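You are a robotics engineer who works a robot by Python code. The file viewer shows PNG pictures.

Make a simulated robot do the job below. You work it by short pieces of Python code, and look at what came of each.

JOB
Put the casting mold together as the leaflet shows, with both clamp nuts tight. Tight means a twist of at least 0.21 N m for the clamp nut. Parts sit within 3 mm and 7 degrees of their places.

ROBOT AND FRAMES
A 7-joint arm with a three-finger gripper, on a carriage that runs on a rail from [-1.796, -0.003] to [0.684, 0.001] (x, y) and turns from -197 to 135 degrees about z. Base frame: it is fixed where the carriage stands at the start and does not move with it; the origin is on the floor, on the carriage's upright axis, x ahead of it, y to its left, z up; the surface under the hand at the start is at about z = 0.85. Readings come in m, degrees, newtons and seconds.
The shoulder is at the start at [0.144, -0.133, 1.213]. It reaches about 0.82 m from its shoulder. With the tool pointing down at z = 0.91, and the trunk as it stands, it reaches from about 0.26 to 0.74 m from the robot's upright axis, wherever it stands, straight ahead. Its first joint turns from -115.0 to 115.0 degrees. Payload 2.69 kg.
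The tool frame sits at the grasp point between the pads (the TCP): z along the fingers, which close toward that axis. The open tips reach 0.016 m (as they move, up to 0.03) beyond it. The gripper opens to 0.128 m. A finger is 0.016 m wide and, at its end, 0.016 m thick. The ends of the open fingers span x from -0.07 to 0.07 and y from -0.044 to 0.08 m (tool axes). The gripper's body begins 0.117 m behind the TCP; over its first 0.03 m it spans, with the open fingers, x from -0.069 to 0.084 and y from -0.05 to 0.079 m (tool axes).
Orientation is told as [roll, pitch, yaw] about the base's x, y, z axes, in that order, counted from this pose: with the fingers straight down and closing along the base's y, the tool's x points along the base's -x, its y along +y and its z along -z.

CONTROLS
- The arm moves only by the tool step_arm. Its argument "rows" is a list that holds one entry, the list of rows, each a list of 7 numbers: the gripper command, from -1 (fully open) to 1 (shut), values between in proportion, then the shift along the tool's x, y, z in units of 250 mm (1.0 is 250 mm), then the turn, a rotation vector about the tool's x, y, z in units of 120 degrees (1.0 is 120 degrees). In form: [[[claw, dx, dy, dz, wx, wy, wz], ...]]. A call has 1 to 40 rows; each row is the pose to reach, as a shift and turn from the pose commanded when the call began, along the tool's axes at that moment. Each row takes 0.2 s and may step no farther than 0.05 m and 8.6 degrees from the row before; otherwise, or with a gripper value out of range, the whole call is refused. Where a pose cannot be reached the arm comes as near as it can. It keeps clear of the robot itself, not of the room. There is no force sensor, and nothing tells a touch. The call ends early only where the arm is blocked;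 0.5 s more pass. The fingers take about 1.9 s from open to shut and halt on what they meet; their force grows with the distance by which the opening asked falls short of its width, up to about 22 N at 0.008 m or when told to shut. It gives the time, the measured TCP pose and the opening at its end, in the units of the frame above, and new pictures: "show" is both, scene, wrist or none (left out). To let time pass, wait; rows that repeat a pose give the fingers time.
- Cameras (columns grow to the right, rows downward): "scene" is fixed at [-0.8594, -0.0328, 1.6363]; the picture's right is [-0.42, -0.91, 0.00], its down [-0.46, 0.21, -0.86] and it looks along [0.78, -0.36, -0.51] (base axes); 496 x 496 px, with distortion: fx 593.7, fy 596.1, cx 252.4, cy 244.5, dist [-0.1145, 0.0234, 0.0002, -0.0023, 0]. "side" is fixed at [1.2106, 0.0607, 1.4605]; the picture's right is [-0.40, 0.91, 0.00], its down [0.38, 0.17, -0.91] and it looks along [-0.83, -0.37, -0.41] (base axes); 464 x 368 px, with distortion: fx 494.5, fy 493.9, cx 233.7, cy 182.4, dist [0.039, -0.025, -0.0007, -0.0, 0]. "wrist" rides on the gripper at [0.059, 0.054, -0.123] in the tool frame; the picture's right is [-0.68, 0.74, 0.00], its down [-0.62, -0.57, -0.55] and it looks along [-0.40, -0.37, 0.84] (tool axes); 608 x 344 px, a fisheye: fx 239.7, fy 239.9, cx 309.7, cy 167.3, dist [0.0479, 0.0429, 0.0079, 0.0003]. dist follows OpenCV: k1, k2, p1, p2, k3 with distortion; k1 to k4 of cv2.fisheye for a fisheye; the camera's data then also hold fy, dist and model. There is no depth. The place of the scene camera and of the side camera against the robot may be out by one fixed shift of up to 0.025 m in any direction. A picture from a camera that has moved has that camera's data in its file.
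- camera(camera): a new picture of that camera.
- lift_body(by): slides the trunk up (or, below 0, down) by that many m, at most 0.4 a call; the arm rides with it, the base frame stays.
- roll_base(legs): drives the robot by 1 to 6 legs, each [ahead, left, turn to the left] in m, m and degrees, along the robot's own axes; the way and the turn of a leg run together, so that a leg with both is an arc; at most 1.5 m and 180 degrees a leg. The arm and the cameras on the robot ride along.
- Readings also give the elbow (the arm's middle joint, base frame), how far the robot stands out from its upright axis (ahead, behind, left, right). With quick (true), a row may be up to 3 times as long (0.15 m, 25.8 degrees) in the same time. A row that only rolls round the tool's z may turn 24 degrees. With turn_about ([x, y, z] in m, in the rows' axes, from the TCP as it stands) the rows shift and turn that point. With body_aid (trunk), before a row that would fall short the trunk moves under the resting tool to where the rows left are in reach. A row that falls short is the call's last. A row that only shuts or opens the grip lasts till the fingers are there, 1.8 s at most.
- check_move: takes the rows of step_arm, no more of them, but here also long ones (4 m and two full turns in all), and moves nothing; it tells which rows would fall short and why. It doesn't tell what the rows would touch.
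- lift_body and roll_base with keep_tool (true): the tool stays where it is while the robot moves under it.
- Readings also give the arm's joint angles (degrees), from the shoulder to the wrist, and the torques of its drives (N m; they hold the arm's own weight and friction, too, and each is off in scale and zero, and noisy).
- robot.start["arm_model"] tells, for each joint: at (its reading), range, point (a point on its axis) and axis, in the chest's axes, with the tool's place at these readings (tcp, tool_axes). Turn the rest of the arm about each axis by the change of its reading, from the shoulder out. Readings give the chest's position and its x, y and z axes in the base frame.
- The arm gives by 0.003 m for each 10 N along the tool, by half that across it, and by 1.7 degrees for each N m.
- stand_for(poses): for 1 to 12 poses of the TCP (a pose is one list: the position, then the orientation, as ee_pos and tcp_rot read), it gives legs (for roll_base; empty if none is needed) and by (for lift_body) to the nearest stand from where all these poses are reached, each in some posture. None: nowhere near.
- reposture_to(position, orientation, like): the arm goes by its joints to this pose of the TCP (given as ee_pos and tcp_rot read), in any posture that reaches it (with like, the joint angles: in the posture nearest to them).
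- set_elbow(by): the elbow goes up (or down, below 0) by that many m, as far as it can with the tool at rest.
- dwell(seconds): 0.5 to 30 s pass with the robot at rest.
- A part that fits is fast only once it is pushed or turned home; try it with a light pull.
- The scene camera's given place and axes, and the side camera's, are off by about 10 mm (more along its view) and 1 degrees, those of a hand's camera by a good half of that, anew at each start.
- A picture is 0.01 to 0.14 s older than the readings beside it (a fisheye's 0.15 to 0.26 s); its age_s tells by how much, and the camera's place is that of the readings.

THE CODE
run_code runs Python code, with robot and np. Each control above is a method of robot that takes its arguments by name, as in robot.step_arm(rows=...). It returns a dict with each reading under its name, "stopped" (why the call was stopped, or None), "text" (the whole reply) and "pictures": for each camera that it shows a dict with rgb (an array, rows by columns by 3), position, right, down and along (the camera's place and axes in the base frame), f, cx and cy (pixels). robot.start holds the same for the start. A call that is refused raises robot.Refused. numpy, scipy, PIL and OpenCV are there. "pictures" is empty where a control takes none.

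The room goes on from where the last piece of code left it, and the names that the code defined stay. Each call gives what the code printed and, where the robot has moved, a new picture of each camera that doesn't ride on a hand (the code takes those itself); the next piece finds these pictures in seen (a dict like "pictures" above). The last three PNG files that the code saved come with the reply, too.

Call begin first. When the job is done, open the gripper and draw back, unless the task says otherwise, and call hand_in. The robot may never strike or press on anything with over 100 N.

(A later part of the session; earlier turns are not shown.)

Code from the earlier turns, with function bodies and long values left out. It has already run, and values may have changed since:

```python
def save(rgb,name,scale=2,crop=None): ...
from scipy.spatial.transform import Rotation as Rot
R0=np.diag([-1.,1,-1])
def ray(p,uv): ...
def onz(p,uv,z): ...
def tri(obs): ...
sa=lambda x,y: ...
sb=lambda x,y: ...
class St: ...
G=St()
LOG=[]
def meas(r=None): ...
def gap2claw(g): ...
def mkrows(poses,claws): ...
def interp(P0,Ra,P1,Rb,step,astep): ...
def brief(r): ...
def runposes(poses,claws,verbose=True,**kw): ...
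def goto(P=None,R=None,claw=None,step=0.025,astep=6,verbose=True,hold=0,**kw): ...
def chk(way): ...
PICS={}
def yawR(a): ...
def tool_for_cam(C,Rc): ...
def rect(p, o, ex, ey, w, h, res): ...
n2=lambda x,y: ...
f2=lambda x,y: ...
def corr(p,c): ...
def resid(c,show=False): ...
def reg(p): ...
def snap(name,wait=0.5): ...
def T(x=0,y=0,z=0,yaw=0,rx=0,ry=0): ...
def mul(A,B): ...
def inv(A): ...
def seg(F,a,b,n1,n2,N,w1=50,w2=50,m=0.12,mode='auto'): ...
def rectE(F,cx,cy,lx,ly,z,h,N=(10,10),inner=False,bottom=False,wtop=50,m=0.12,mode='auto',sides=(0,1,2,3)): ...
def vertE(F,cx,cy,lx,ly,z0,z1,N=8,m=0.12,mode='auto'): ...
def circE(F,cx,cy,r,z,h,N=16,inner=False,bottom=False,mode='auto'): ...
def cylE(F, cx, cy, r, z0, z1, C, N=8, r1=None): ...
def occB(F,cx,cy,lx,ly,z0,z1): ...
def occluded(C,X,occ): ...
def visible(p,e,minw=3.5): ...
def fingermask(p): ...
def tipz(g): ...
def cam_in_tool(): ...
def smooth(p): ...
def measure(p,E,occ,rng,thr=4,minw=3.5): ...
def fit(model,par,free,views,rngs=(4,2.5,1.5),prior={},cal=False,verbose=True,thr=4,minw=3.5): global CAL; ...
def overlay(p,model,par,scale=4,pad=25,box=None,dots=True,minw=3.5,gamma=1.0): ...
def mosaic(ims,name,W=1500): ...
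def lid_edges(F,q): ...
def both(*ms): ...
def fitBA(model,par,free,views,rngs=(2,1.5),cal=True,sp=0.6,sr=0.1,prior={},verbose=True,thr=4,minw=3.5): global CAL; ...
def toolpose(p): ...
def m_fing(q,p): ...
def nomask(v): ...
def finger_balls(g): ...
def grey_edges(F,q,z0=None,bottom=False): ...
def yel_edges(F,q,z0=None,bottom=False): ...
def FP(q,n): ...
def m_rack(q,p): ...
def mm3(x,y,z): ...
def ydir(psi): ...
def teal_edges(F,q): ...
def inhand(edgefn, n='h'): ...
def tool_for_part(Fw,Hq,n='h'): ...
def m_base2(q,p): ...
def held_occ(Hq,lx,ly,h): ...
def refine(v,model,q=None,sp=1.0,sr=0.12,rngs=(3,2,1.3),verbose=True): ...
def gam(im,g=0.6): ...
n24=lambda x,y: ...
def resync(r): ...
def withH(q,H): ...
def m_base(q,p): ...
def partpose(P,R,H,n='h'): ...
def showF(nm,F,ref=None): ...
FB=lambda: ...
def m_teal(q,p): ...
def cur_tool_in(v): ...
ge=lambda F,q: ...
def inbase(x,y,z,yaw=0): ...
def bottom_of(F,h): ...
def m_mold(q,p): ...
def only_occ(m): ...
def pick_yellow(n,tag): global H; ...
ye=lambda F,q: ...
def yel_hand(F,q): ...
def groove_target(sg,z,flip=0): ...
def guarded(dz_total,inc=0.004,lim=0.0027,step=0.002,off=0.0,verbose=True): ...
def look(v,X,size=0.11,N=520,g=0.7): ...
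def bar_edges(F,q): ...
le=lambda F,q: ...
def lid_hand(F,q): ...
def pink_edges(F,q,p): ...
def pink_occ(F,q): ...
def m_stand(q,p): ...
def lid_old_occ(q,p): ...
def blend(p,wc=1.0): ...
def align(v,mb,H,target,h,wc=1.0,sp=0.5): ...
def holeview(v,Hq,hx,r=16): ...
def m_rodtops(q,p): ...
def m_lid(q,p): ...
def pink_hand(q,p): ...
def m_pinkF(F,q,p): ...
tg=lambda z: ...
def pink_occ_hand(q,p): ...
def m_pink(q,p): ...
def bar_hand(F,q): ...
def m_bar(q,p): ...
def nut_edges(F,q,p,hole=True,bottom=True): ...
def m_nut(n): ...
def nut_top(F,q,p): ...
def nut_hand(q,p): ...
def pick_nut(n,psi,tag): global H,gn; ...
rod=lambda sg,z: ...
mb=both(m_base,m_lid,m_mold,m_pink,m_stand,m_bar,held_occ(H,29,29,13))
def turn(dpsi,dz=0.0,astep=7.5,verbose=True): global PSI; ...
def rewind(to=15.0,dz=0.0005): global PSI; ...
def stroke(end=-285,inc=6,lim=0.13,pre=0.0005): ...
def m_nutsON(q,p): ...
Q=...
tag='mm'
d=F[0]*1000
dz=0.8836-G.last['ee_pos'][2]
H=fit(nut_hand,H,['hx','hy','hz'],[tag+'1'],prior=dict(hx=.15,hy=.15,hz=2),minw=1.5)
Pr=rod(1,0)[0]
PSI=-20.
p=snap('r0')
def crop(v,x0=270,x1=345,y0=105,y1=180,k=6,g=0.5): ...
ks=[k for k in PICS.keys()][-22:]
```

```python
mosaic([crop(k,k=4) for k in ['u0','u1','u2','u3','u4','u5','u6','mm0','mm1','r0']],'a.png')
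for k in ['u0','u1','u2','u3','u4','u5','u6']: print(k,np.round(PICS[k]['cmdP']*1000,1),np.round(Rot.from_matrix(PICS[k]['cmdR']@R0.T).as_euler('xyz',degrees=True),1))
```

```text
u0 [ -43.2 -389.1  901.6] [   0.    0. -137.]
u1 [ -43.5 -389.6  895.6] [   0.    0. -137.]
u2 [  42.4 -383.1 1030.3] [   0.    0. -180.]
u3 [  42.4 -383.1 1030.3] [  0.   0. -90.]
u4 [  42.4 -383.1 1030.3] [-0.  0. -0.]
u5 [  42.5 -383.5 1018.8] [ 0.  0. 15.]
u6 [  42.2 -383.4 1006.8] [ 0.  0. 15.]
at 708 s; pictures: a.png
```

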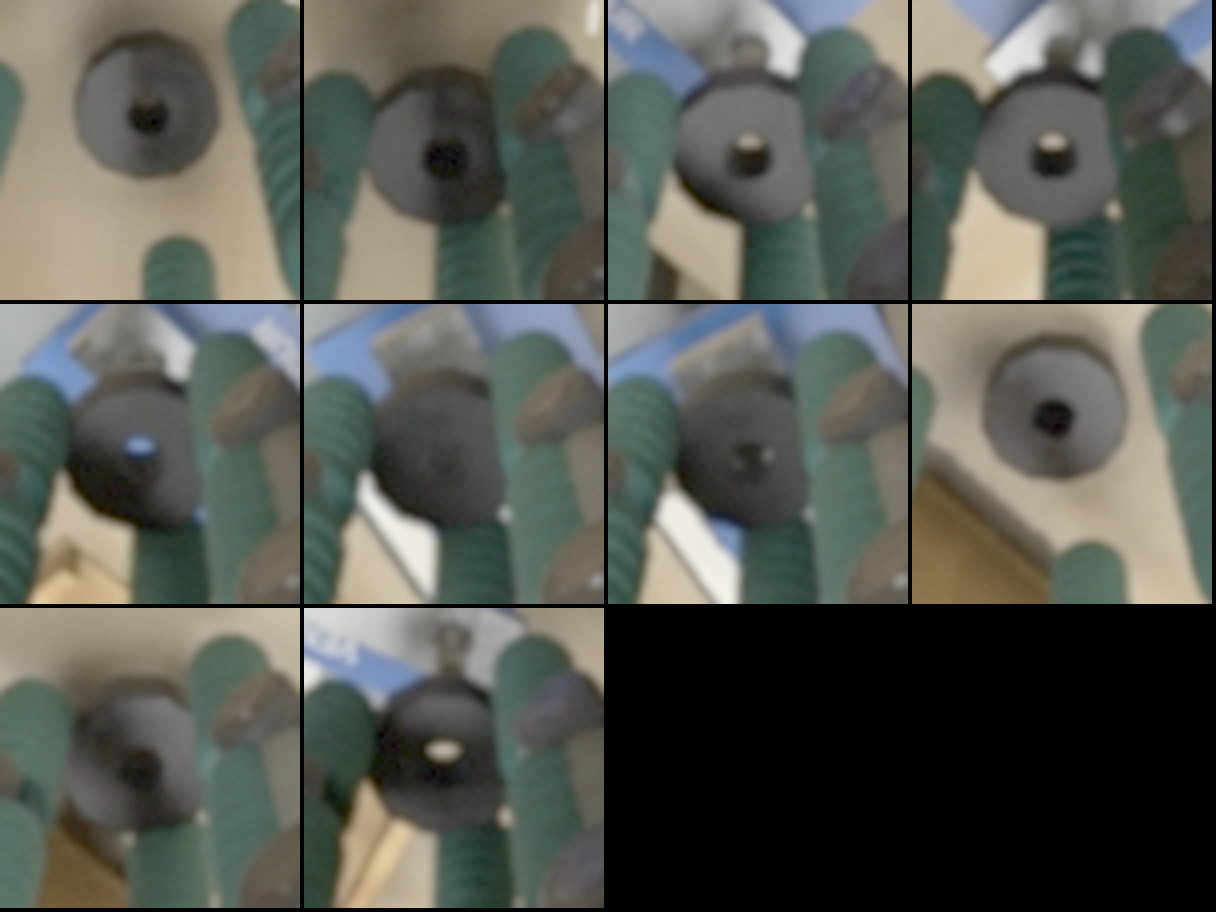

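```python
H=dict(H,hx=0,hy=0.15,hz=-18.6)
goto([Pr[0],Pr[1],1.0303],step=0.008)
ims=[];E2={}
for a,v in [(-200,'v2'),(-110,'v3'),(-20,'v4')]:
    turn(a-PSI,astep=8,verbose=False); p=snap(v)
    e,Fb=align(v,mb,H,rod(1,984.3),13); E2[v]=e; print(a,'e',np.round(e*1000,2),'read-cmd',np.round((np.array(G.last['ee_pos'])-G.pos)*1000,1)); ims.append(crop(v,k=5,x0=260,x1=355,y0=90,y1=180))
mosaic(ims,'a.png')
```

```text
t=709.2 pos [0.1867, -0.3829, 1.0297] rot [0.1, -0.1, -20.3] gap 0.0275 err(mm) [ 0.2 -0.2 -0.6] q [-6.1, 100.6, 33.0, 90.1, -18.2, 66.9, -92.7]  
blend-cmd [-0.72  0.06 -0.57]
n/mad: [(72, 0.48)]

v2 tool - cmd [-0.82  0.19 -0.69] [  0.13  -0.05 -47.7 ]
bottom/target [-0.9   0.19 13.71] [ -0.13  -0.06 112.12]
-200 e [  0.9   -0.19 -13.71] read-cmd [-1.8 -0.5 -1.8]
blend-cmd [-0.65  0.08 -0.54]
n/mad: [(77, 0.58)]

v3 tool - cmd [-0.46 -0.16 -0.7 ] [   0.21   -0.04 -138.33]
bottom/target [-0.51 -0.19 13.7 ] [ -0.16   0.03 111.49]
-110 e [  0.51   0.2  -13.7 ] read-cmd [-1.7 -0.4 -1.7]
blend-cmd [-0.65  0.12 -0.54]
n/mad: [(108, 0.47)]

v4 tool - cmd [-0.47  0.03 -0.59] [ -0.19  -0.14 118.41]
bottom/target [-0.51  0.02 13.81] [-0.19  0.01 98.22]
-20 e [  0.51  -0.02 -13.81] read-cmd [-1.7 -0.4 -1.7]
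at 716 s; pictures: scene, side, a.png
```

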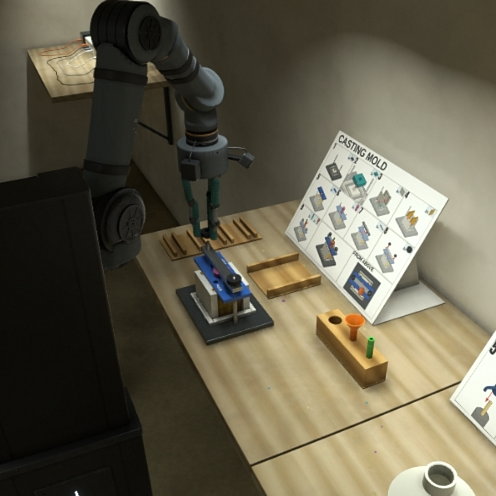

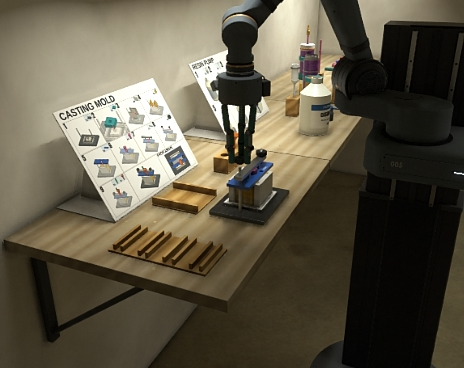

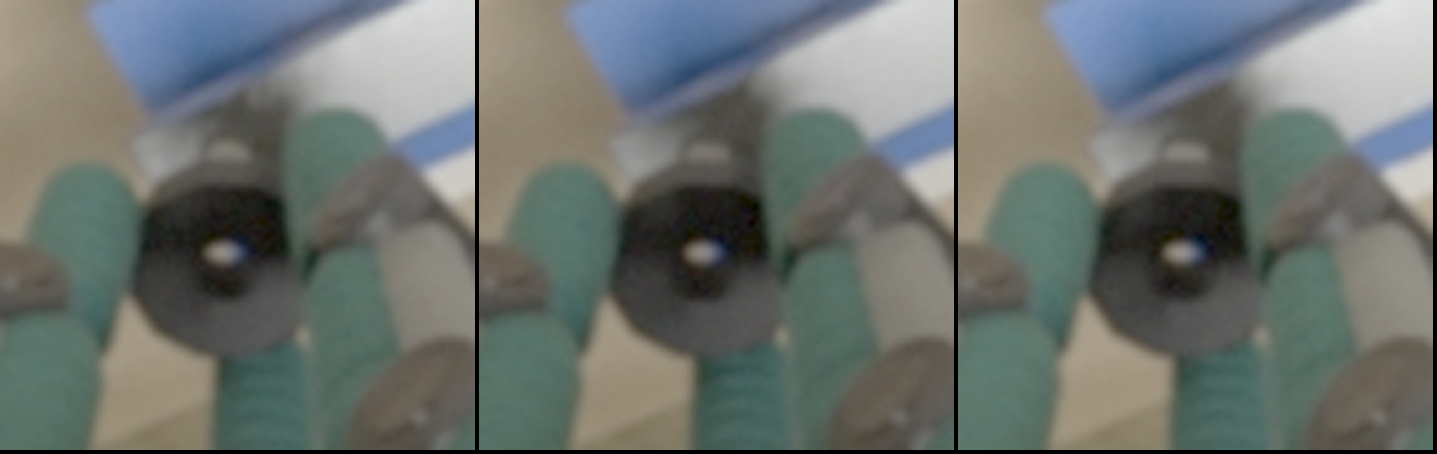

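```python
print(G.last['text'])
for l in LOG[-7:]:
    print(np.round(Rot.from_matrix(l[1]@R0.T).as_euler('xyz',degrees=True),1), l[2]['tcp_rot'], l[2]['joint angles'], l[2]['stopped'], l[2]['t']); print([x for x in l[2]['text'].split('\n') if ':' not in x or 'short' in x or 'limit' in x])
print(robot.start['arm_model'])
```

```text
t: 715.8
ee_pos: [0.1848, -0.3831, 1.0286]
tcp_rot: [-0.2, 0.1, 106.0]
finger_gap: 0.0275
joint angles: [108.0, -54.6, 14.3, 122.3, -13.0, 50.6, -173.0]
joint torques: [-0.06, 0.27, -8.06, -4.17, -0.03, 0.05, 0.02]
elbow: [0.076, -0.2336, 1.4541]
trunk travel left (down, up): [-0.802, 0.188]
robot x, y, heading: [0.0002, -0.0016, -0.0]
stands out: [0.894, 2.007, 0.225, 0.481]
chest position: [0.0006, 0.0007, 1.1857]
chest axes: [[1.0, -0.0016, 0.0], [0.0016, 1.0, 0.0], [0.0, 0.0, 1.0]]
[   0.    0. -100.] [0.1, 0.2, -100.5] [21.6, 95.3, 45.6, 63.1, -24.5, 85.0, -41.2] None 704.9
[]
[  0.   0. -20.] [0.0, 0.0, -20.1] [-5.1, 99.6, 30.7, 89.0, -19.6, 70.9, -94.1] None 707.8
[]
[  0.   0. -20.] [0.1, -0.1, -20.3] [-6.1, 100.6, 33.0, 90.1, -18.2, 66.9, -92.7] None 709.2
[]
[ 0.   0.  97.4] [0.0, 0.1, 96.9] [83.8, -19.4, 7.6, 132.2, -12.1, 46.6, -173.7] None 712.9
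[]
[  0.   0. 160.] [-0.2, 0.0, 106.0] [108.1, -54.7, 14.3, 122.3, -13.0, 50.6, -173.1] None 713.8
["out of reach, approached as far as the arm can: row 2 (row 2: the arm would meet the robot's body; short by 0.0 m and 7.0 degrees)"]
[   0.    0. -110.] [-0.2, 0.1, 106.0] [108.0, -54.6, 14.3, 122.3, -13.0, 50.6, -173.0] None 714.5
['out of reach, approached as far as the arm can: row 1 (row 1: joint 7 at its end (1 is at the shoulder); short by 0.0 m and 8.0 degrees)']
[  0.   0. -20.] [-0.2, 0.1, 106.0] [108.0, -54.6, 14.3, 122.3, -13.0, 50.6, -173.0] None 715.3
['out of reach, approached as far as the arm can: row 1 (row 1: joint 7 at its end (1 is at the shoulder); short by 0.0 m and 8.0 degrees)']
{'at': [57.85, 6.57, -3.07, 126.72, -18.03, 66.09, -82.44], 'range': [[-112.0, 112.0], [-135.0, 135.0], [-18.0, 155.0], [2.0, 147.0], [-164.0, 164.0], [-164.0, 164.0], [-172.0, 172.0]], 'point': [[0.06, 0.0, -0.1], [0.1436, -0.1329, -0.02], [0.1436, -0.1329, 0.0], [0.152, -0.1507, 0.2887], [0.1873, -0.2242, 0.2766], [0.2442, -0.3432, 0.1888], [0.2442, -0.3432, 0.1188]], 'axis': [[0.0, 0.0, -1.0], [0.0, 0.0, -1.0], [0.902, 0.4318, 0.0], [0.902, 0.4318, 0.0], [0.3595, -0.7509, -0.554], [0.8584, 0.1139, -0.5002], [-0.0001, -0.0001, -1.0]], 'slides': [False, False, False, False, False, False, False], 'tcp': [0.2442, -0.3433, -0.0912], 'tool_axes': [[-1.0, 0.0001, 0.0001], [0.0001, 1.0, -0.0001], [-0.0001, -0.0001, -1.0]]}
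at 716 s; pictures: none, as the robot has not moved
```

```python
for v in ['v2','v3','v4']: PICS.pop(v,None)
G.R=yawR(106.0); G.pos=np.array([0.1855,-0.3828,1.0295]); PSI=106.
goto([G.pos[0],G.pos[1],1.13],yawR(90),step=0.015); PSI=90.
print(G.last['text'])
def turn(dpsi,dz=0.0,astep=7.5,verbose=True):
    global PSI
    n=int(max(1,np.ceil(abs(dpsi)/astep-1e-9))); P0=G.pos.copy()
    poses=[(P0+np.array([0,0,dz])*i/n,yawR(PSI+dpsi*i/n)) for i in range(1,n+1)]
    r=runposes(poses,[G.claw]*n,verbose=False); PSI+=dpsi; e=(np.array(r['ee_pos'])-G.pos)*1000
    ye=(r['tcp_rot'][2]-PSI+180)%360-180
    if 'short' in r['text']: print(r['text']); raise RuntimeError('fell short')
    if verbose: print('psi %.1f zc %.1f z %.1f'%(PSI,G.pos[2]*1000,r['ee_pos'][2]*1000),np.round(e,1),'yawerr %.1f'%ye,r['joint torques'],'q7',r['joint angles'][6],r['finger_gap'])
    return r,e
r,e=turn(-110); print(r['joint angles'])
```

```text
t=717.7 pos [0.1857, -0.3837, 1.1299] rot [-0.3, 0.1, 90.0] gap 0.0275 err(mm) [ 0.2 -0.9 -0.1] q [100.4, -44.3, 2.2, 111.1, -22.2, 78.6, -168.6]  
t: 717.7
ee_pos: [0.1857, -0.3837, 1.1299]
tcp_rot: [-0.3, 0.1, 90.0]
finger_gap: 0.0275
joint angles: [100.4, -44.3, 2.2, 111.1, -22.2, 78.6, -168.6]
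joint torques: [-0.3, 0.42, -6.29, -5.23, 0.0, -0.07, -0.05]
elbow: [0.0577, -0.1949, 1.4706]
joints allow a turn about the tool's z of: [360.0, 0.0]
trunk travel left (down, up): [-0.802, 0.188]
robot x, y, heading: [0.0002, -0.0016, -0.0]
stands out: [0.894, 2.007, 0.225, 0.466]
chest position: [0.0005, 0.0007, 1.186]
chest axes: [[1.0, -0.0016, 0.0001], [0.0016, 1.0, 0.0], [-0.0001, 0.0, 1.0]]
psi -20.0 zc 1130.0 z 1128.8 [ 0.3 -1.3 -1.2] yawerr -0.2 [-0.29, 0.23, -5.57, -5.39, -0.06, 0.14, -0.07] q7 -66.0 0.0275
[84.9, -20.8, -2.0, 116.2, -21.8, 77.7, -66.0]
at 721 s; pictures: scene, side
```

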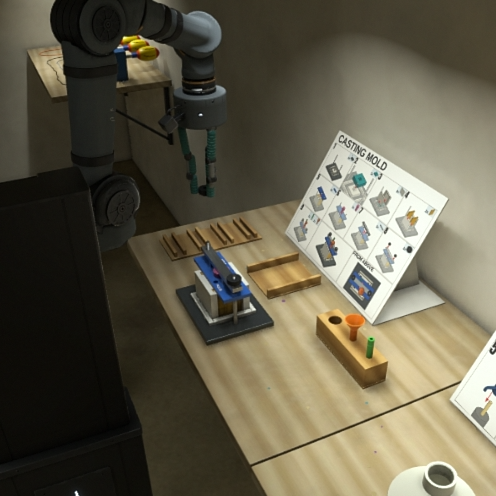

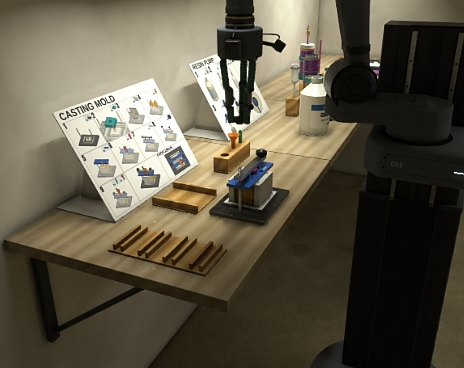

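```python
r=robot.reposture_to(position=[float(Pr[0]),float(Pr[1]),1.13],orientation=[0,0,-20],like=[-3,98,25,84,-24,84,-97]); print(r['text'])
G.last=r; G.pos=np.array([Pr[0],Pr[1],1.13]); G.R=yawR(-20); PSI=-20.
goto([Pr[0],Pr[1],1.045],step=0.015); goto([Pr[0],Pr[1],1.0303],step=0.005); print(G.last['text'])
```

```text
t: 724.8
ee_pos: [0.1862, -0.3829, 1.1304]
tcp_rot: [-0.1, -0.1, -20.0]
finger_gap: 0.0275
joint angles: [6.6, 88.1, 19.9, 85.2, -26.2, 89.1, -100.9]
joint torques: [0.17, 0.11, -9.93, -4.95, 0.01, -0.04, 0.06]
elbow: [0.208, -0.1492, 1.4365]
trunk travel left (down, up): [-0.802, 0.188]
robot x, y, heading: [0.0003, -0.0016, -0.0]
stands out: [0.894, 2.007, 0.225, 0.446]
chest position: [0.0012, 0.0013, 1.1785]
chest axes: [[1.0, -0.0016, 0.0001], [0.0016, 1.0, -0.0005], [-0.0001, 0.0005, 1.0]]
t=726.4 pos [0.1869, -0.3814, 1.0463] rot [0.0, 0.0, -20.1] gap 0.0275 err(mm) [0.4 1.3 1.3] q [0.4, 94.2, 27.7, 93.7, -18.9, 68.7, -93.4]  
t=727.4 pos [0.1862, -0.3833, 1.0314] rot [0.0, 0.0, -20.0] gap 0.0275 err(mm) [-0.3 -0.6  1.1] q [-0.5, 95.0, 29.4, 94.8, -17.8, 65.4, -92.3]  
t: 727.4
ee_pos: [0.1862, -0.3833, 1.0314]
tcp_rot: [0.0, 0.0, -20.0]
finger_gap: 0.0275
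joint angles: [-0.5, 95.0, 29.4, 94.8, -17.8, 65.4, -92.3]
joint torques: [-0.45, 0.27, -11.78, -4.72, 0.02, 0.07, 0.05]
elbow: [0.2053, -0.1662, 1.4141]
joints allow a turn about the tool's z of: [260.0, -80.0]
trunk travel left (down, up): [-0.797, 0.193]
robot x, y, heading: [0.0002, -0.0016, -0.0]
stands out: [0.894, 2.007, 0.224, 0.446]
chest position: [0.0006, -0.001, 1.1797]
chest axes: [[1.0, -0.0016, 0.0], [0.0016, 1.0, 0.0001], [0.0, -0.0001, 1.0]]
at 727 s; pictures: scene, side
```

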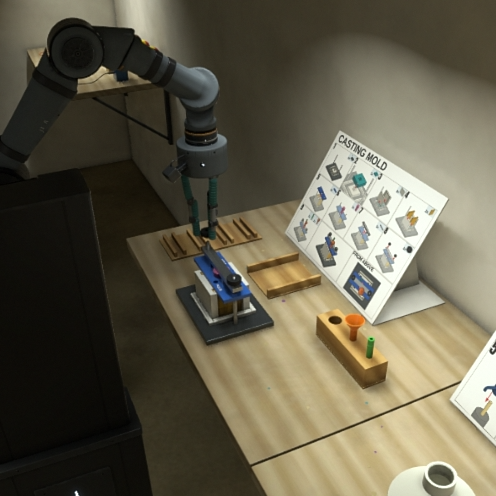

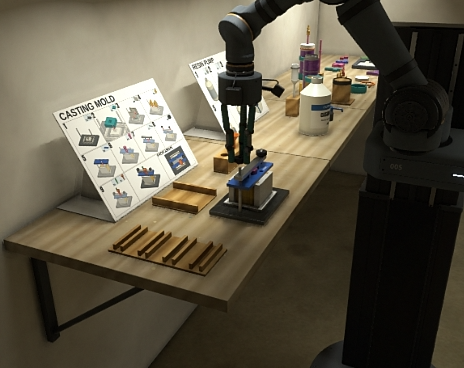

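```python
ims=[];E2={}
for a,v in [(-170,'v2'),(-80,'v3'),(10,'v4')]:
    turn(a-PSI,astep=8,verbose=False); p=snap(v)
    e,Fb=align(v,mb,H,rod(1,984.3),13); E2[v]=e; print(a,'e',np.round(e*1000,2),'read-cmd',np.round((np.array(G.last['ee_pos'])-G.pos)*1000,1),G.last['joint angles']); ims.append(crop(v,k=5,x0=260,x1=355,y0=90,y1=180))
mosaic(ims,'a.png')
```

```text
blend-cmd [0.73 0.   0.44]
n/mad: [(167, 0.19)]

v2 tool - cmd [-0.07  0.35  0.43] [0.2  0.03 0.27]
bottom/target [-0.06  0.31 14.83] [  -0.2     0.   -169.91]
-170 e [  0.06  -0.31 -14.83] read-cmd [ 0.5 -0.3  0.3] [-4.8, 99.2, 31.9, 90.3, -18.7, 68.2, 56.5]
blend-cmd [0.13 0.47 0.63]
n/mad: [(214, 0.27)]

v3 tool - cmd [-0.56  0.27  0.76] [-0.16  0.17  0.02]
bottom/target [-0.5   0.21 15.16] [ -0.2   -0.13 -80.17]
-80 e [  0.5   -0.21 -15.16] read-cmd [-0.2  0.2  0.4] [-3.9, 98.4, 31.2, 91.9, -18.3, 66.5, -32.6]
blend-cmd [0.05 0.02 0.61]
n/mad: [(272, 0.18)]

v4 tool - cmd [-0.11  0.57  1.05] [ 0.16  0.06 -0.16]
bottom/target [-0.16  0.8  15.45] [0.17 0.03 9.66]
10 e [  0.17  -0.8  -15.45] read-cmd [ 0.2  0.1 -0.5] [1.1, 93.5, 29.0, 96.2, -17.5, 64.3, -121.9]
at 739 s; pictures: scene, side, a.png
```

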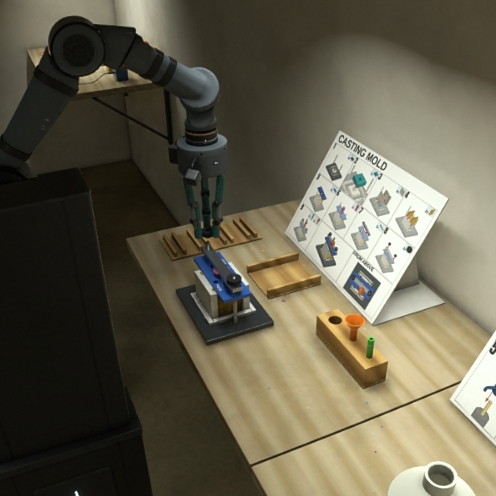

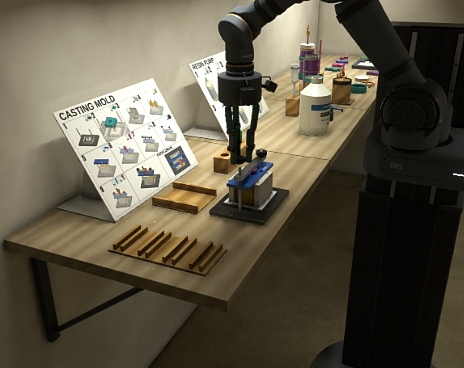

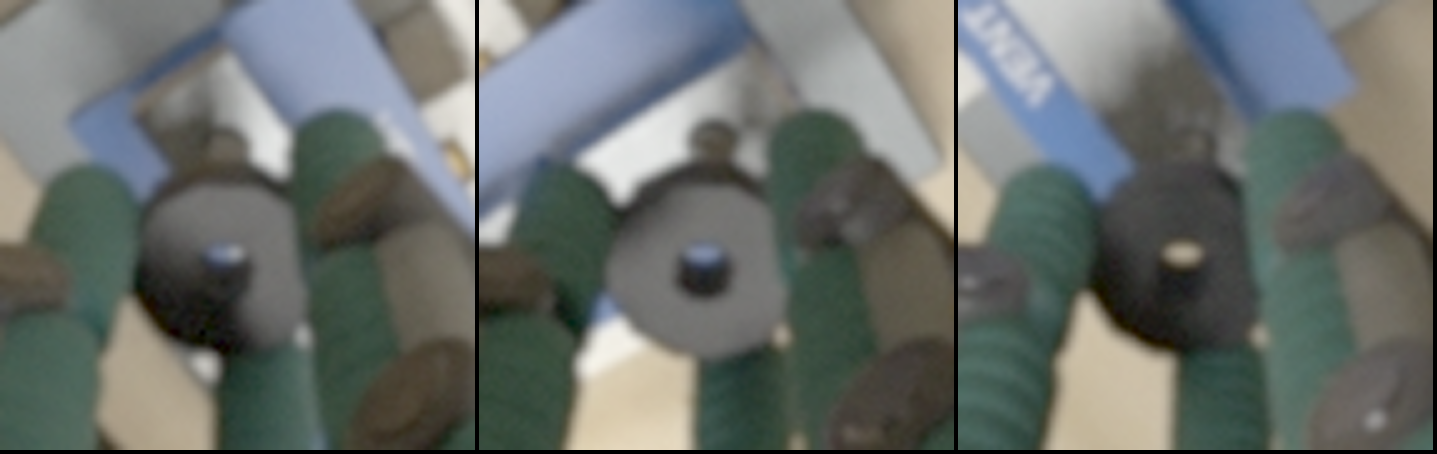

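```python
turn(25-PSI,verbose=False)
goto(G.pos+mm3(0.2,-0.5,-12),step=0.004); p=snap('v5')
e,Fb=align('v5',mb,H,rod(1,984.3),13); print(np.round(e*1000,2),G.last['joint torques'],G.last['joint angles'])
mosaic([crop('v5',k=5,x0=260,x1=355,y0=90,y1=180),crop('u5',k=5,x0=260,x1=355,y0=90,y1=180)],'a.png')
```

```text
t=740.8 pos [0.1858, -0.3842, 1.0185] rot [0.1, -0.1, 25.0] gap 0.0275 err(mm) [-0.9 -1.   0.2] q [-1.6, 96.1, 31.5, 94.9, -17.0, 62.7, -136.5]  
blend-cmd [-0.37 -0.35  0.62]
n/mad: [(296, 0.17)]

v5 tool - cmd [-0.56  0.38  1.48] [ 0.22 -0.03 -0.01]
bottom/target [-0.41  0.14  3.88] [ 0.19 -0.12 24.81]
[ 0.41 -0.14 -3.88] [-0.06, -0.09, -12.14, -4.77, -0.04, 0.09, -0.01] [-1.6, 96.1, 31.5, 95.0, -17.0, 62.8, -136.5]
at 741 s; pictures: scene, side, a.png
```

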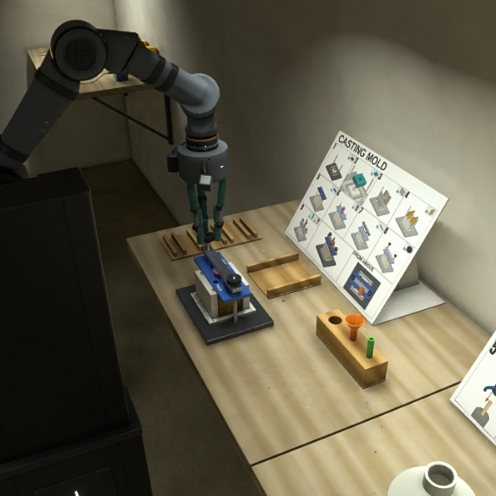

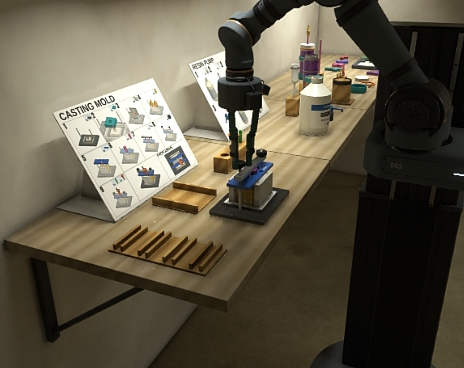

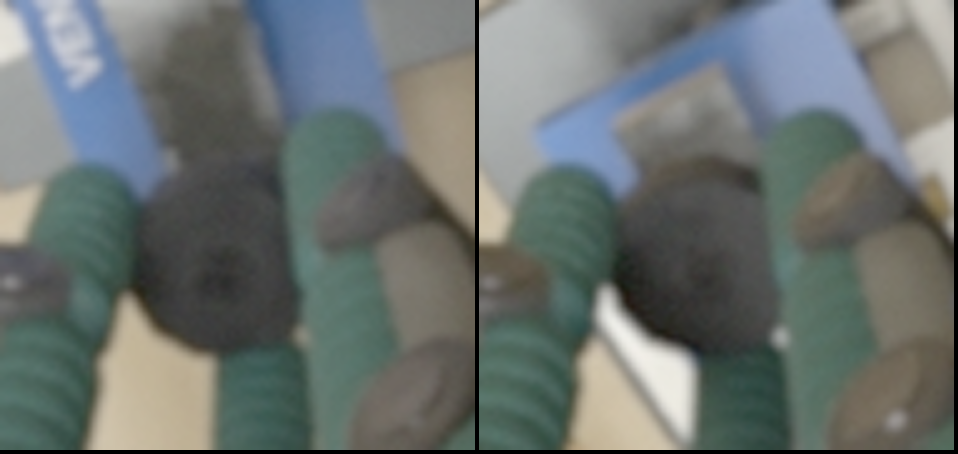

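```python
goto(G.pos+mm3(0.3,-0.1,-1.5),verbose=False)
ok=guarded(0.010,inc=0.002,lim=0.0025,step=0.001); print(ok)
p=snap('v6'); P1,R1=refine('v6',mb,sp=0.7); print(P1)
mosaic([crop('v6',k=5,x0=260,x1=355,y0=90,y1=180),crop('u6',k=5,x0=260,x1=355,y0=90,y1=180)],'a.png')
```

```text
z 1014.8 [-0.5  0.8 -0.8] [0.66, -0.05, -11.91, -5.39, -0.01, -0.33] 0.0275
z 1012.8 [1.2 0.4 0.5] [0.54, 0.47, -12.06, -5.22, 0.1, -0.5] 0.0275
z 1010.8 [0.2 0.6 0.4] [-0.06, 0.12, -11.71, -5.26, -0.06, -0.23] 0.0275
z 1008.8 [-0.5  1.4  0.7] [-0.16, 0.22, -11.71, -5.45, 0.07, -0.68] 0.0275
z 1006.8 [0.5 0.6 0.1] [0.57, 0.11, -11.93, -5.52, 0.04, -0.63] 0.0275
True
n/mad: [(290, 0.15)]

v6 tool - cmd [-0.92  0.87  2.21] [0.41 0.05 0.01]
[ 0.1861 -0.3824  1.009 ]
at 746 s; pictures: scene, side, a.png
```

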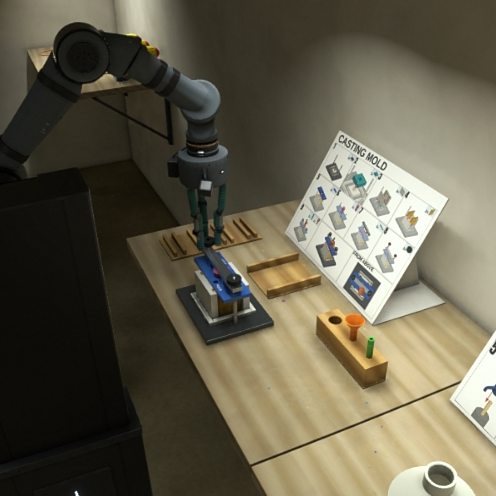

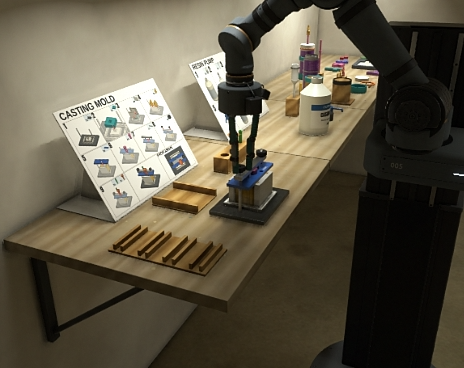

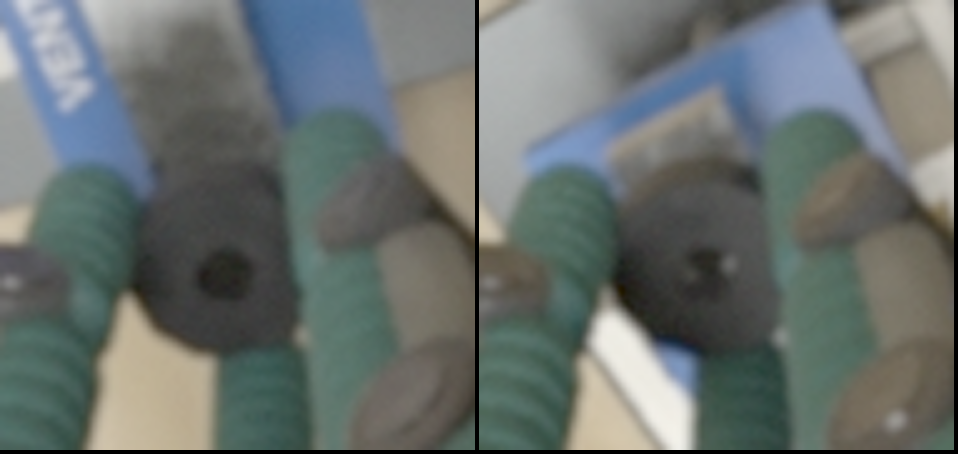

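```python
r=goto(G.pos+mm3(-0.3,0.6,0),verbose=False); print(r['joint torques'])
ok=guarded(0.008,inc=0.001,lim=0.0023,step=0.001); print(ok)
p=snap('v7'); P1,R1=refine('v7',mb,sp=0.7); print(P1)
mosaic([crop('v7',k=5,x0=260,x1=355,y0=90,y1=180),crop('u7',k=5,x0=260,x1=355,y0=90,y1=180)],'a.png')
```

```text
[-0.2, 0.66, -12.32, -4.91, 0.02, -0.3, 0.01]
z 1005.8 [ 0.2 -0.   0.5] [-0.41, 0.42, -11.79, -4.56, 0.01, -0.15] 0.0275
z 1004.8 [-0.3 -0.2  0.1] [-0.37, 0.23, -11.78, -4.54, -0.02, -0.03] 0.0275
z 1003.8 [ 0.3 -0.   0.9] [0.21, -0.15, -12.06, -4.76, -0.09, 0.12] 0.0275
z 1002.8 [ 0.1  1.2 -0.9] [-0.17, -0.02, -12.49, -5.34, -0.07, -0.09] 0.0275
z 1001.8 [0.  1.2 0.1] [0.82, -0.31, -12.0, -5.48, -0.05, -0.4] 0.0275
z 1000.8 [0.  1.3 1.1] [-0.25, 0.72, -11.27, -4.29, 0.03, -0.34] 0.0275
z 999.8 [0.  1.2 2.1] [0.95, 0.03, -10.24, -4.51, -0.19, -0.57] 0.0275
z 998.8 [0.  1.2 3.1] [0.62, 0.47, -9.18, -4.23, -0.19, -0.84] 0.0275
lagging
False
n/mad: [(292, 0.18)]

v7 tool - cmd [-0.88  0.96  4.96] [0.26 0.04 0.05]
[ 0.1858 -0.3817  1.0038]
at 749 s; pictures: scene, side, a.png
```

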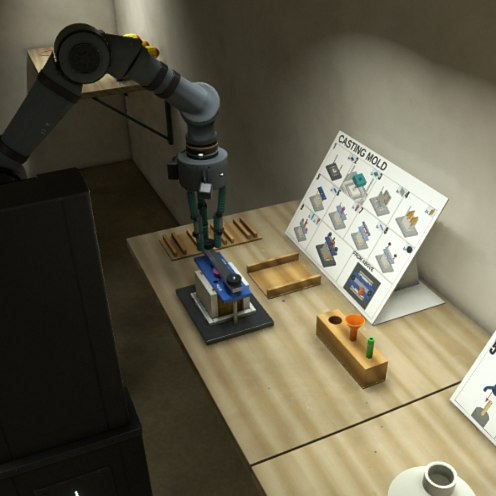

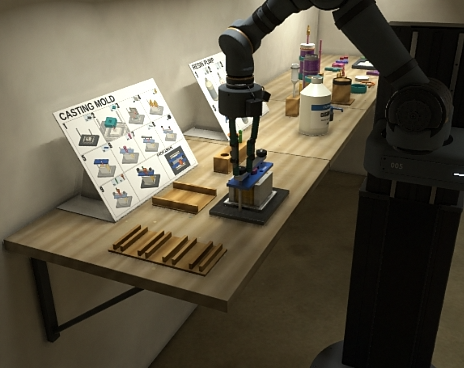

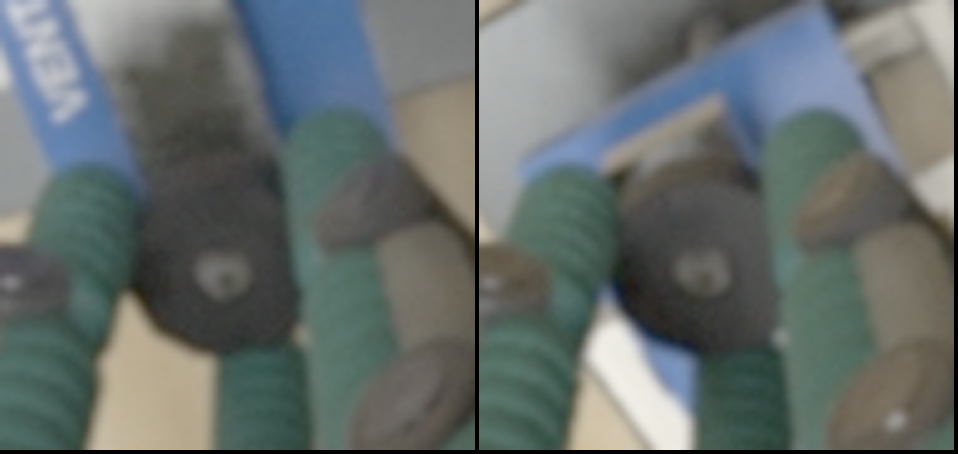

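```python
r=goto(G.pos+mm3(0,0.4,1.5),verbose=False); print(r['ee_pos'],r['joint torques'])
def stroke2(end=-275,inc=7.5,lim=0.14,dzq=0.0003,every=100,show=5):
    log=[]; hit=False; acc=0
    while PSI>end+0.01:
        d=-min(inc,PSI-end); r,e=turn(d,verbose=False); acc-=d
        log.append([PSI,r['ee_pos'][2]*1000,e[2]]+r['joint torques'][2:])
        if abs(r['joint torques'][6])>lim: hit=True; break
        if acc>=every and dzq: goto(G.pos-[0,0,dzq],verbose=False); acc-=every
    log=np.array(log); print('psi',PSI,'zc %.1f'%(G.pos[2]*1000),'hit',hit,'q',r['joint angles']); print(np.round(log[::-1][::show][::-1],2)); print('tq7',np.round(log[-14:,-1],2))
    return hit
np.set_printoptions(suppress=True,linewidth=160)
hit=stroke2()
p=snap('v8'); P1,R1=refine('v8',mb,sp=0.9); print(P1)
save(gam(p['rgb'],0.7),'a.png')
```

```text
[0.1867, -0.3814, 1.0019] [-0.16, 0.78, -10.89, -4.0, -0.11, -0.34, 0.04]
psi -275.0 zc 999.4 hit False q [-9.7, 103.7, 36.6, 89.7, -17.0, 62.5, 164.0]
[[ -12.5  1001.8     1.5   -10.27   -4.13   -0.14   -0.24    0.06]
 [ -50.   1001.5     1.2   -10.3    -3.23   -0.57    0.09    0.05]
 [ -87.5  1002.1     2.1   -10.3    -3.21   -0.24    0.01    0.01]
 [-125.   1001.9     1.9   -10.05   -3.85   -0.66   -0.03    0.05]
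 [-162.5  1002.1     2.1   -10.82   -3.22   -0.38    0.65    0.09]
 [-200.   1002.      2.3   -10.38   -3.15    0.06    0.12    0.05]
 [-237.5  1001.8     2.1   -11.06   -3.41    0.09    0.57    0.04]
 [-275.   1000.7     1.    -10.85   -3.2     0.1     0.98   -0.02]]
tq7 [ 0.05  0.04  0.05  0.05  0.05  0.05 -0.03  0.04  0.04  0.04  0.01  0.    0.06 -0.02]
n/mad: [(220, 0.18)]

v8 tool - cmd [-0.94 -0.53  2.42] [-0.03  0.02  0.04]
[ 0.1857 -0.3828  1.0018]
at 772 s; pictures: scene, side, a.png
```

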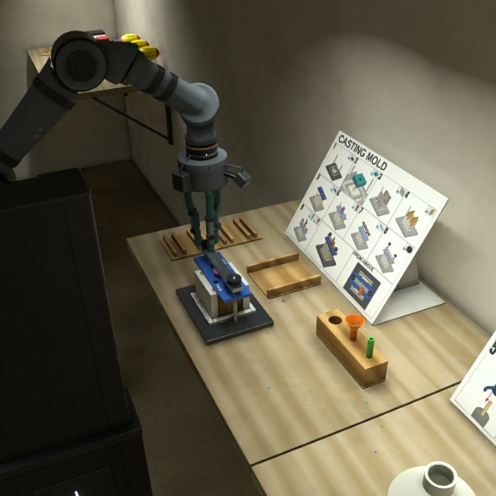

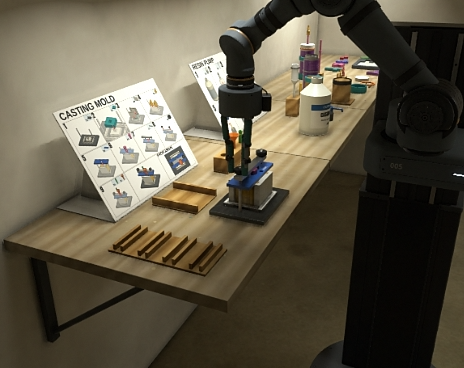

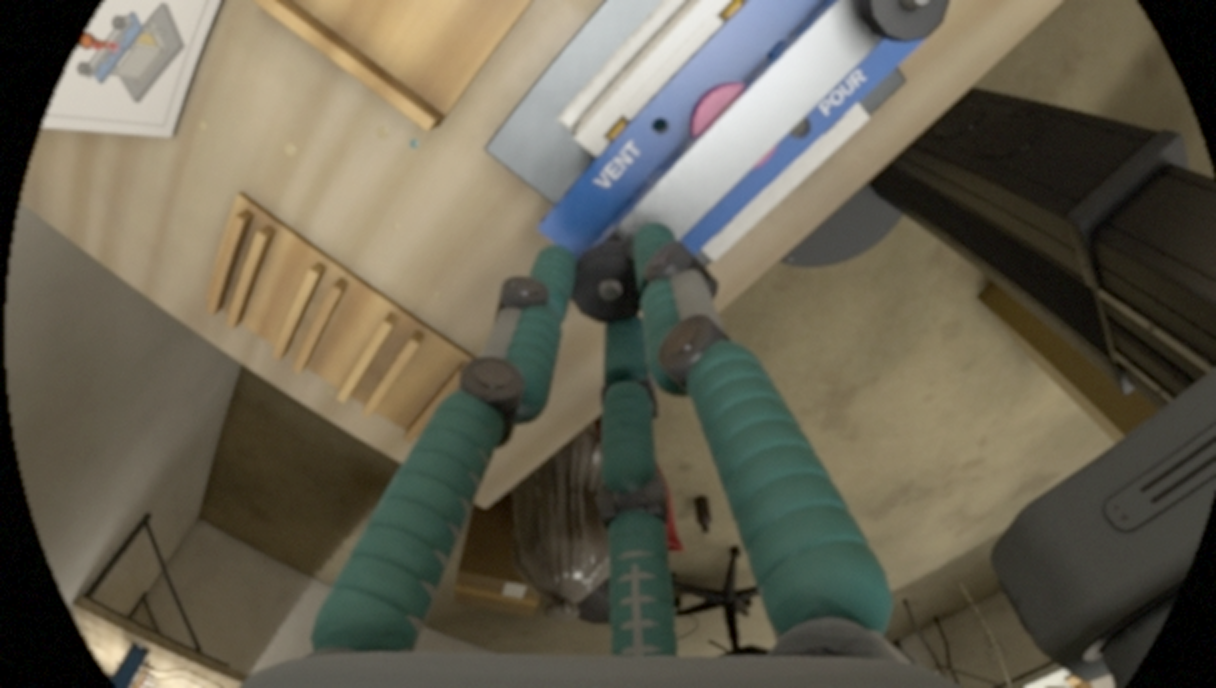

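```python
r=goto(G.pos+mm3(-0.2,-0.7,0),verbose=False); print(r['joint torques'])
rewind(to=25.,dz=0.0014)
goto(G.pos-[0,0,0.0006],verbose=False)
hit=stroke2(every=75)
p=snap('v9'); P1,R1=refine('v9',mb,sp=0.9); print(P1)
mosaic([crop('v8',k=5,x0=260,x1=355,y0=90,y1=180),crop('v9',k=5,x0=260,x1=355,y0=90,y1=180)],'a.png')
```

```text
[0.01, -0.18, -10.78, -3.81, 0.05, 0.39, 0.0]
regrip [0.1871, -0.3822, 1.0007] 0.0282 [1.37, 1.13, -12.15, -5.0, -0.38, -0.27, -0.04] [-1.9, 96.5, 33.8, 96.9, -15.2, 57.6, -135.3]
psi -275.0 zc 999.0 hit False q [-8.3, 102.5, 36.5, 90.6, -16.5, 62.1, 163.7]
[[ -12.5  1000.5     0.3   -12.15   -4.21   -0.45   -0.04    0.06]
 [ -50.   1000.6     0.4   -11.62   -4.6    -0.73    0.09    0.06]
 [ -87.5   998.9    -1.    -11.91   -4.67   -0.17    0.08    0.03]
 [-125.    998.7    -1.2   -12.43   -4.52    0.13   -0.11    0.04]
 [-162.5   999.7     0.1   -12.37   -4.6    -0.03   -0.09    0.05]
 [-200.    999.6    -0.    -12.63   -5.9     0.4    -0.68    0.01]
 [-237.5  1000.      0.7   -12.76   -5.94   -0.15   -0.64    0.06]
 [-275.   1000.5     1.2   -13.2    -5.72   -0.24   -0.85    0.04]]
tq7 [0.04 0.06 0.03 0.01 0.06 0.04 0.04 0.09 0.06 0.04 0.06 0.04 0.05 0.04]
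n/mad: [(213, 0.16)]

v9 tool - cmd [0.25 0.63 1.19] [ 0.3  -0.26  0.06]
[ 0.1867 -0.3823  1.0002]
at 803 s; pictures: scene, side, a.png
```

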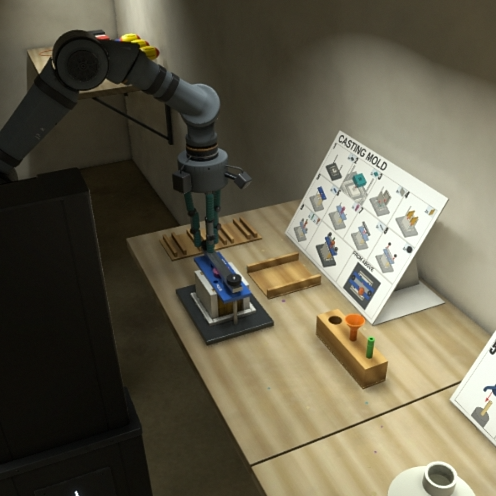

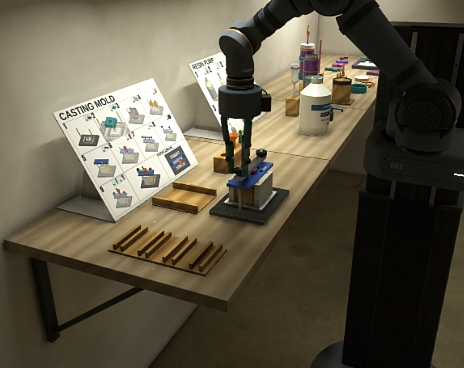

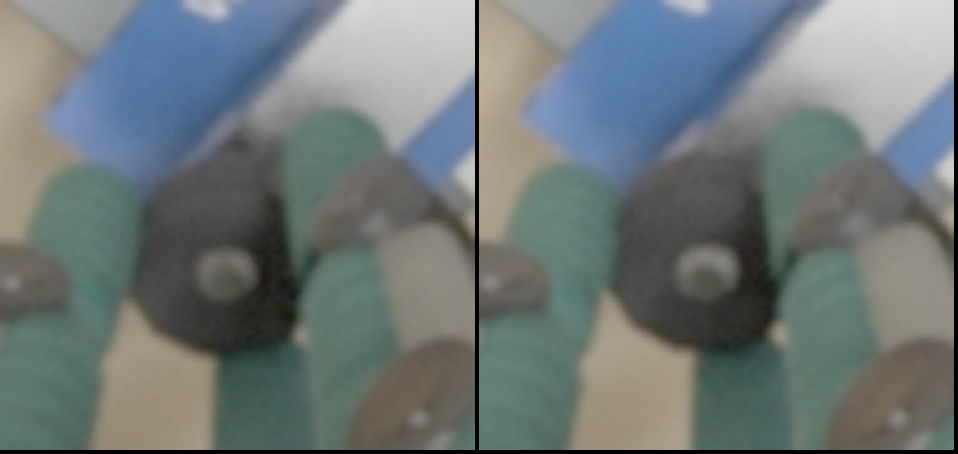

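```python
ims=[]
for k in range(2):
    rewind(to=25.,dz=0.0005)
    goto(G.pos-[0,0,0.0004],verbose=False)
    hit=stroke2(every=75,inc=6,show=8)
    v='v1%d'%k; p=snap(v); P1,R1=refine(v,mb,sp=0.9); print(P1); ims.append(crop(v,k=5,x0=260,x1=355,y0=90,y1=180))
    if hit: break
mosaic(ims,'a.png')
```

```text
regrip [0.1863, -0.3824, 0.9995] 0.0282 [-0.45, 0.36, -11.07, -4.01, -0.05, 0.15, 0.04] [6.6, 88.1, 28.4, 103.2, -15.0, 56.3, -135.1]
psi -275.0 zc 997.9 hit False q [-2.2, 96.9, 32.3, 95.2, -16.3, 61.4, 163.4]
[[  13.    999.4     0.3   -10.8    -4.76    0.03    0.15    0.09]
 [ -35.    999.5     0.4   -11.1    -4.68    0.      0.06    0.07]
 [ -83.    999.3     0.5   -11.38   -5.6    -0.2    -0.5     0.07]
 [-131.    999.      0.5   -11.75   -5.99   -0.2    -0.6    -0.02]
 [-179.    998.9     0.4   -12.18   -5.88   -0.28   -0.93    0.04]
 [-227.    998.6     0.4   -11.85   -4.97   -0.45   -0.33   -0.01]
 [-275.    998.     -0.2   -11.89   -4.4    -0.57   -0.31    0.07]]
tq7 [ 0.08  0.08  0.05  0.04  0.05 -0.01  0.02  0.07  0.06  0.02  0.05  0.06  0.05  0.07]
n/mad: [(215, 0.2)]

v10 tool - cmd [ 0.36 -0.41  1.31] [ 0.07 -0.22  0.11]
[ 0.1868 -0.3834  0.9992]
regrip [0.1868, -0.3826, 0.9979] 0.0287 [0.21, 0.05, -11.02, -4.87, 0.07, -0.13, 0.0] [9.2, 85.5, 27.0, 105.2, -14.8, 55.8, -134.6]
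psi -275.0 zc 996.8 hit False q [0.3, 94.4, 30.6, 97.0, -16.4, 61.1, 163.7]
[[  13.    997.8    -0.2    -9.89   -4.43   -0.04    0.09    0.05]
 [ -35.    997.9    -0.1   -11.08   -5.64   -0.38   -0.7     0.02]
 [ -83.    999.1     1.4   -10.82   -5.15   -0.57   -0.56    0.05]
 [-131.    997.4    -0.    -10.39   -3.98   -0.44   -0.26    0.02]
 [-179.    997.3    -0.1   -10.5    -4.25   -0.52   -0.13    0.07]
 [-227.    997.6     0.5   -10.47   -3.97   -0.12   -0.09    0.07]
 [-275.    997.4     0.3   -11.45   -4.98   -0.08    0.15    0.07]]
tq7 [ 0.09  0.07  0.06 -0.03  0.06  0.07  0.05  0.    0.06  0.08  0.04  0.09 -0.04  0.07]
n/mad: [(216, 0.18)]

v11 tool - cmd [-0.46 -0.27  1.82] [ 0.18 -0.04 -0.06]
[ 0.186  -0.3833  0.9986]
at 873 s; pictures: scene, side, a.png
```

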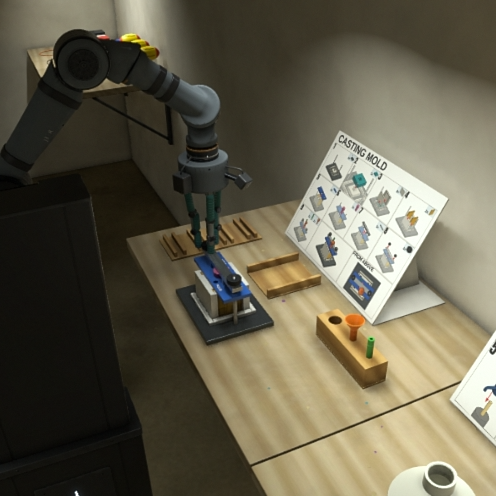

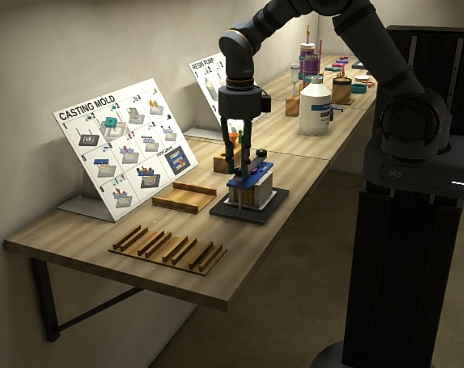

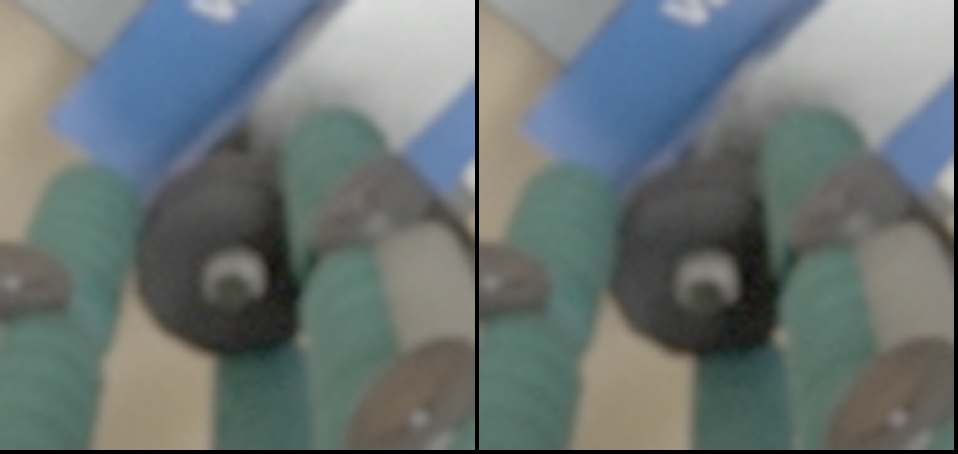

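```python
ims=[]
for k in range(2,4):
    rewind(to=25.,dz=0.0010)
    goto(G.pos-[0,0,0.0003],verbose=False)
    hit=stroke2(every=100,inc=5,show=10,lim=0.135)
    v='v1%d'%k; p=snap(v); P1,R1=refine(v,mb,sp=0.9); print(P1); ims.append(crop(v,k=5,x0=260,x1=355,y0=90,y1=180))
    if hit: break
mosaic(ims,'a.png')
```

```text
regrip [0.1884, -0.3825, 0.9985] 0.0283 [0.6, 0.96, -10.62, -4.84, -0.52, -0.3, 0.04] [12.5, 82.2, 25.1, 107.4, -14.3, 55.5, -134.7]
psi -195.0 zc 996.9 hit True q [1.8, 92.9, 29.9, 98.8, -16.1, 59.7, 84.0]
[[   5.    998.5     1.    -10.69   -5.32   -0.72   -0.41    0.07]
 [ -45.    998.4     0.9   -10.56   -4.18   -0.47    0.03    0.09]
 [ -95.    998.2     1.    -11.58   -4.39    0.06   -0.12    0.13]
 [-145.    997.4     0.2   -11.07   -4.75    0.18    0.      0.12]
 [-195.    997.5     0.6   -11.38   -4.7     0.09   -0.04    0.14]]
tq7 [0.09 0.11 0.11 0.12 0.07 0.03 0.1  0.11 0.04 0.12 0.11 0.13 0.13 0.14]
n/mad: [(193, 0.27)]

v12 tool - cmd [-0.48  0.77  0.03] [-0.1   0.1   0.22]
[ 0.186  -0.3822  0.9969]
at 904 s; pictures: scene, side, a.png
```

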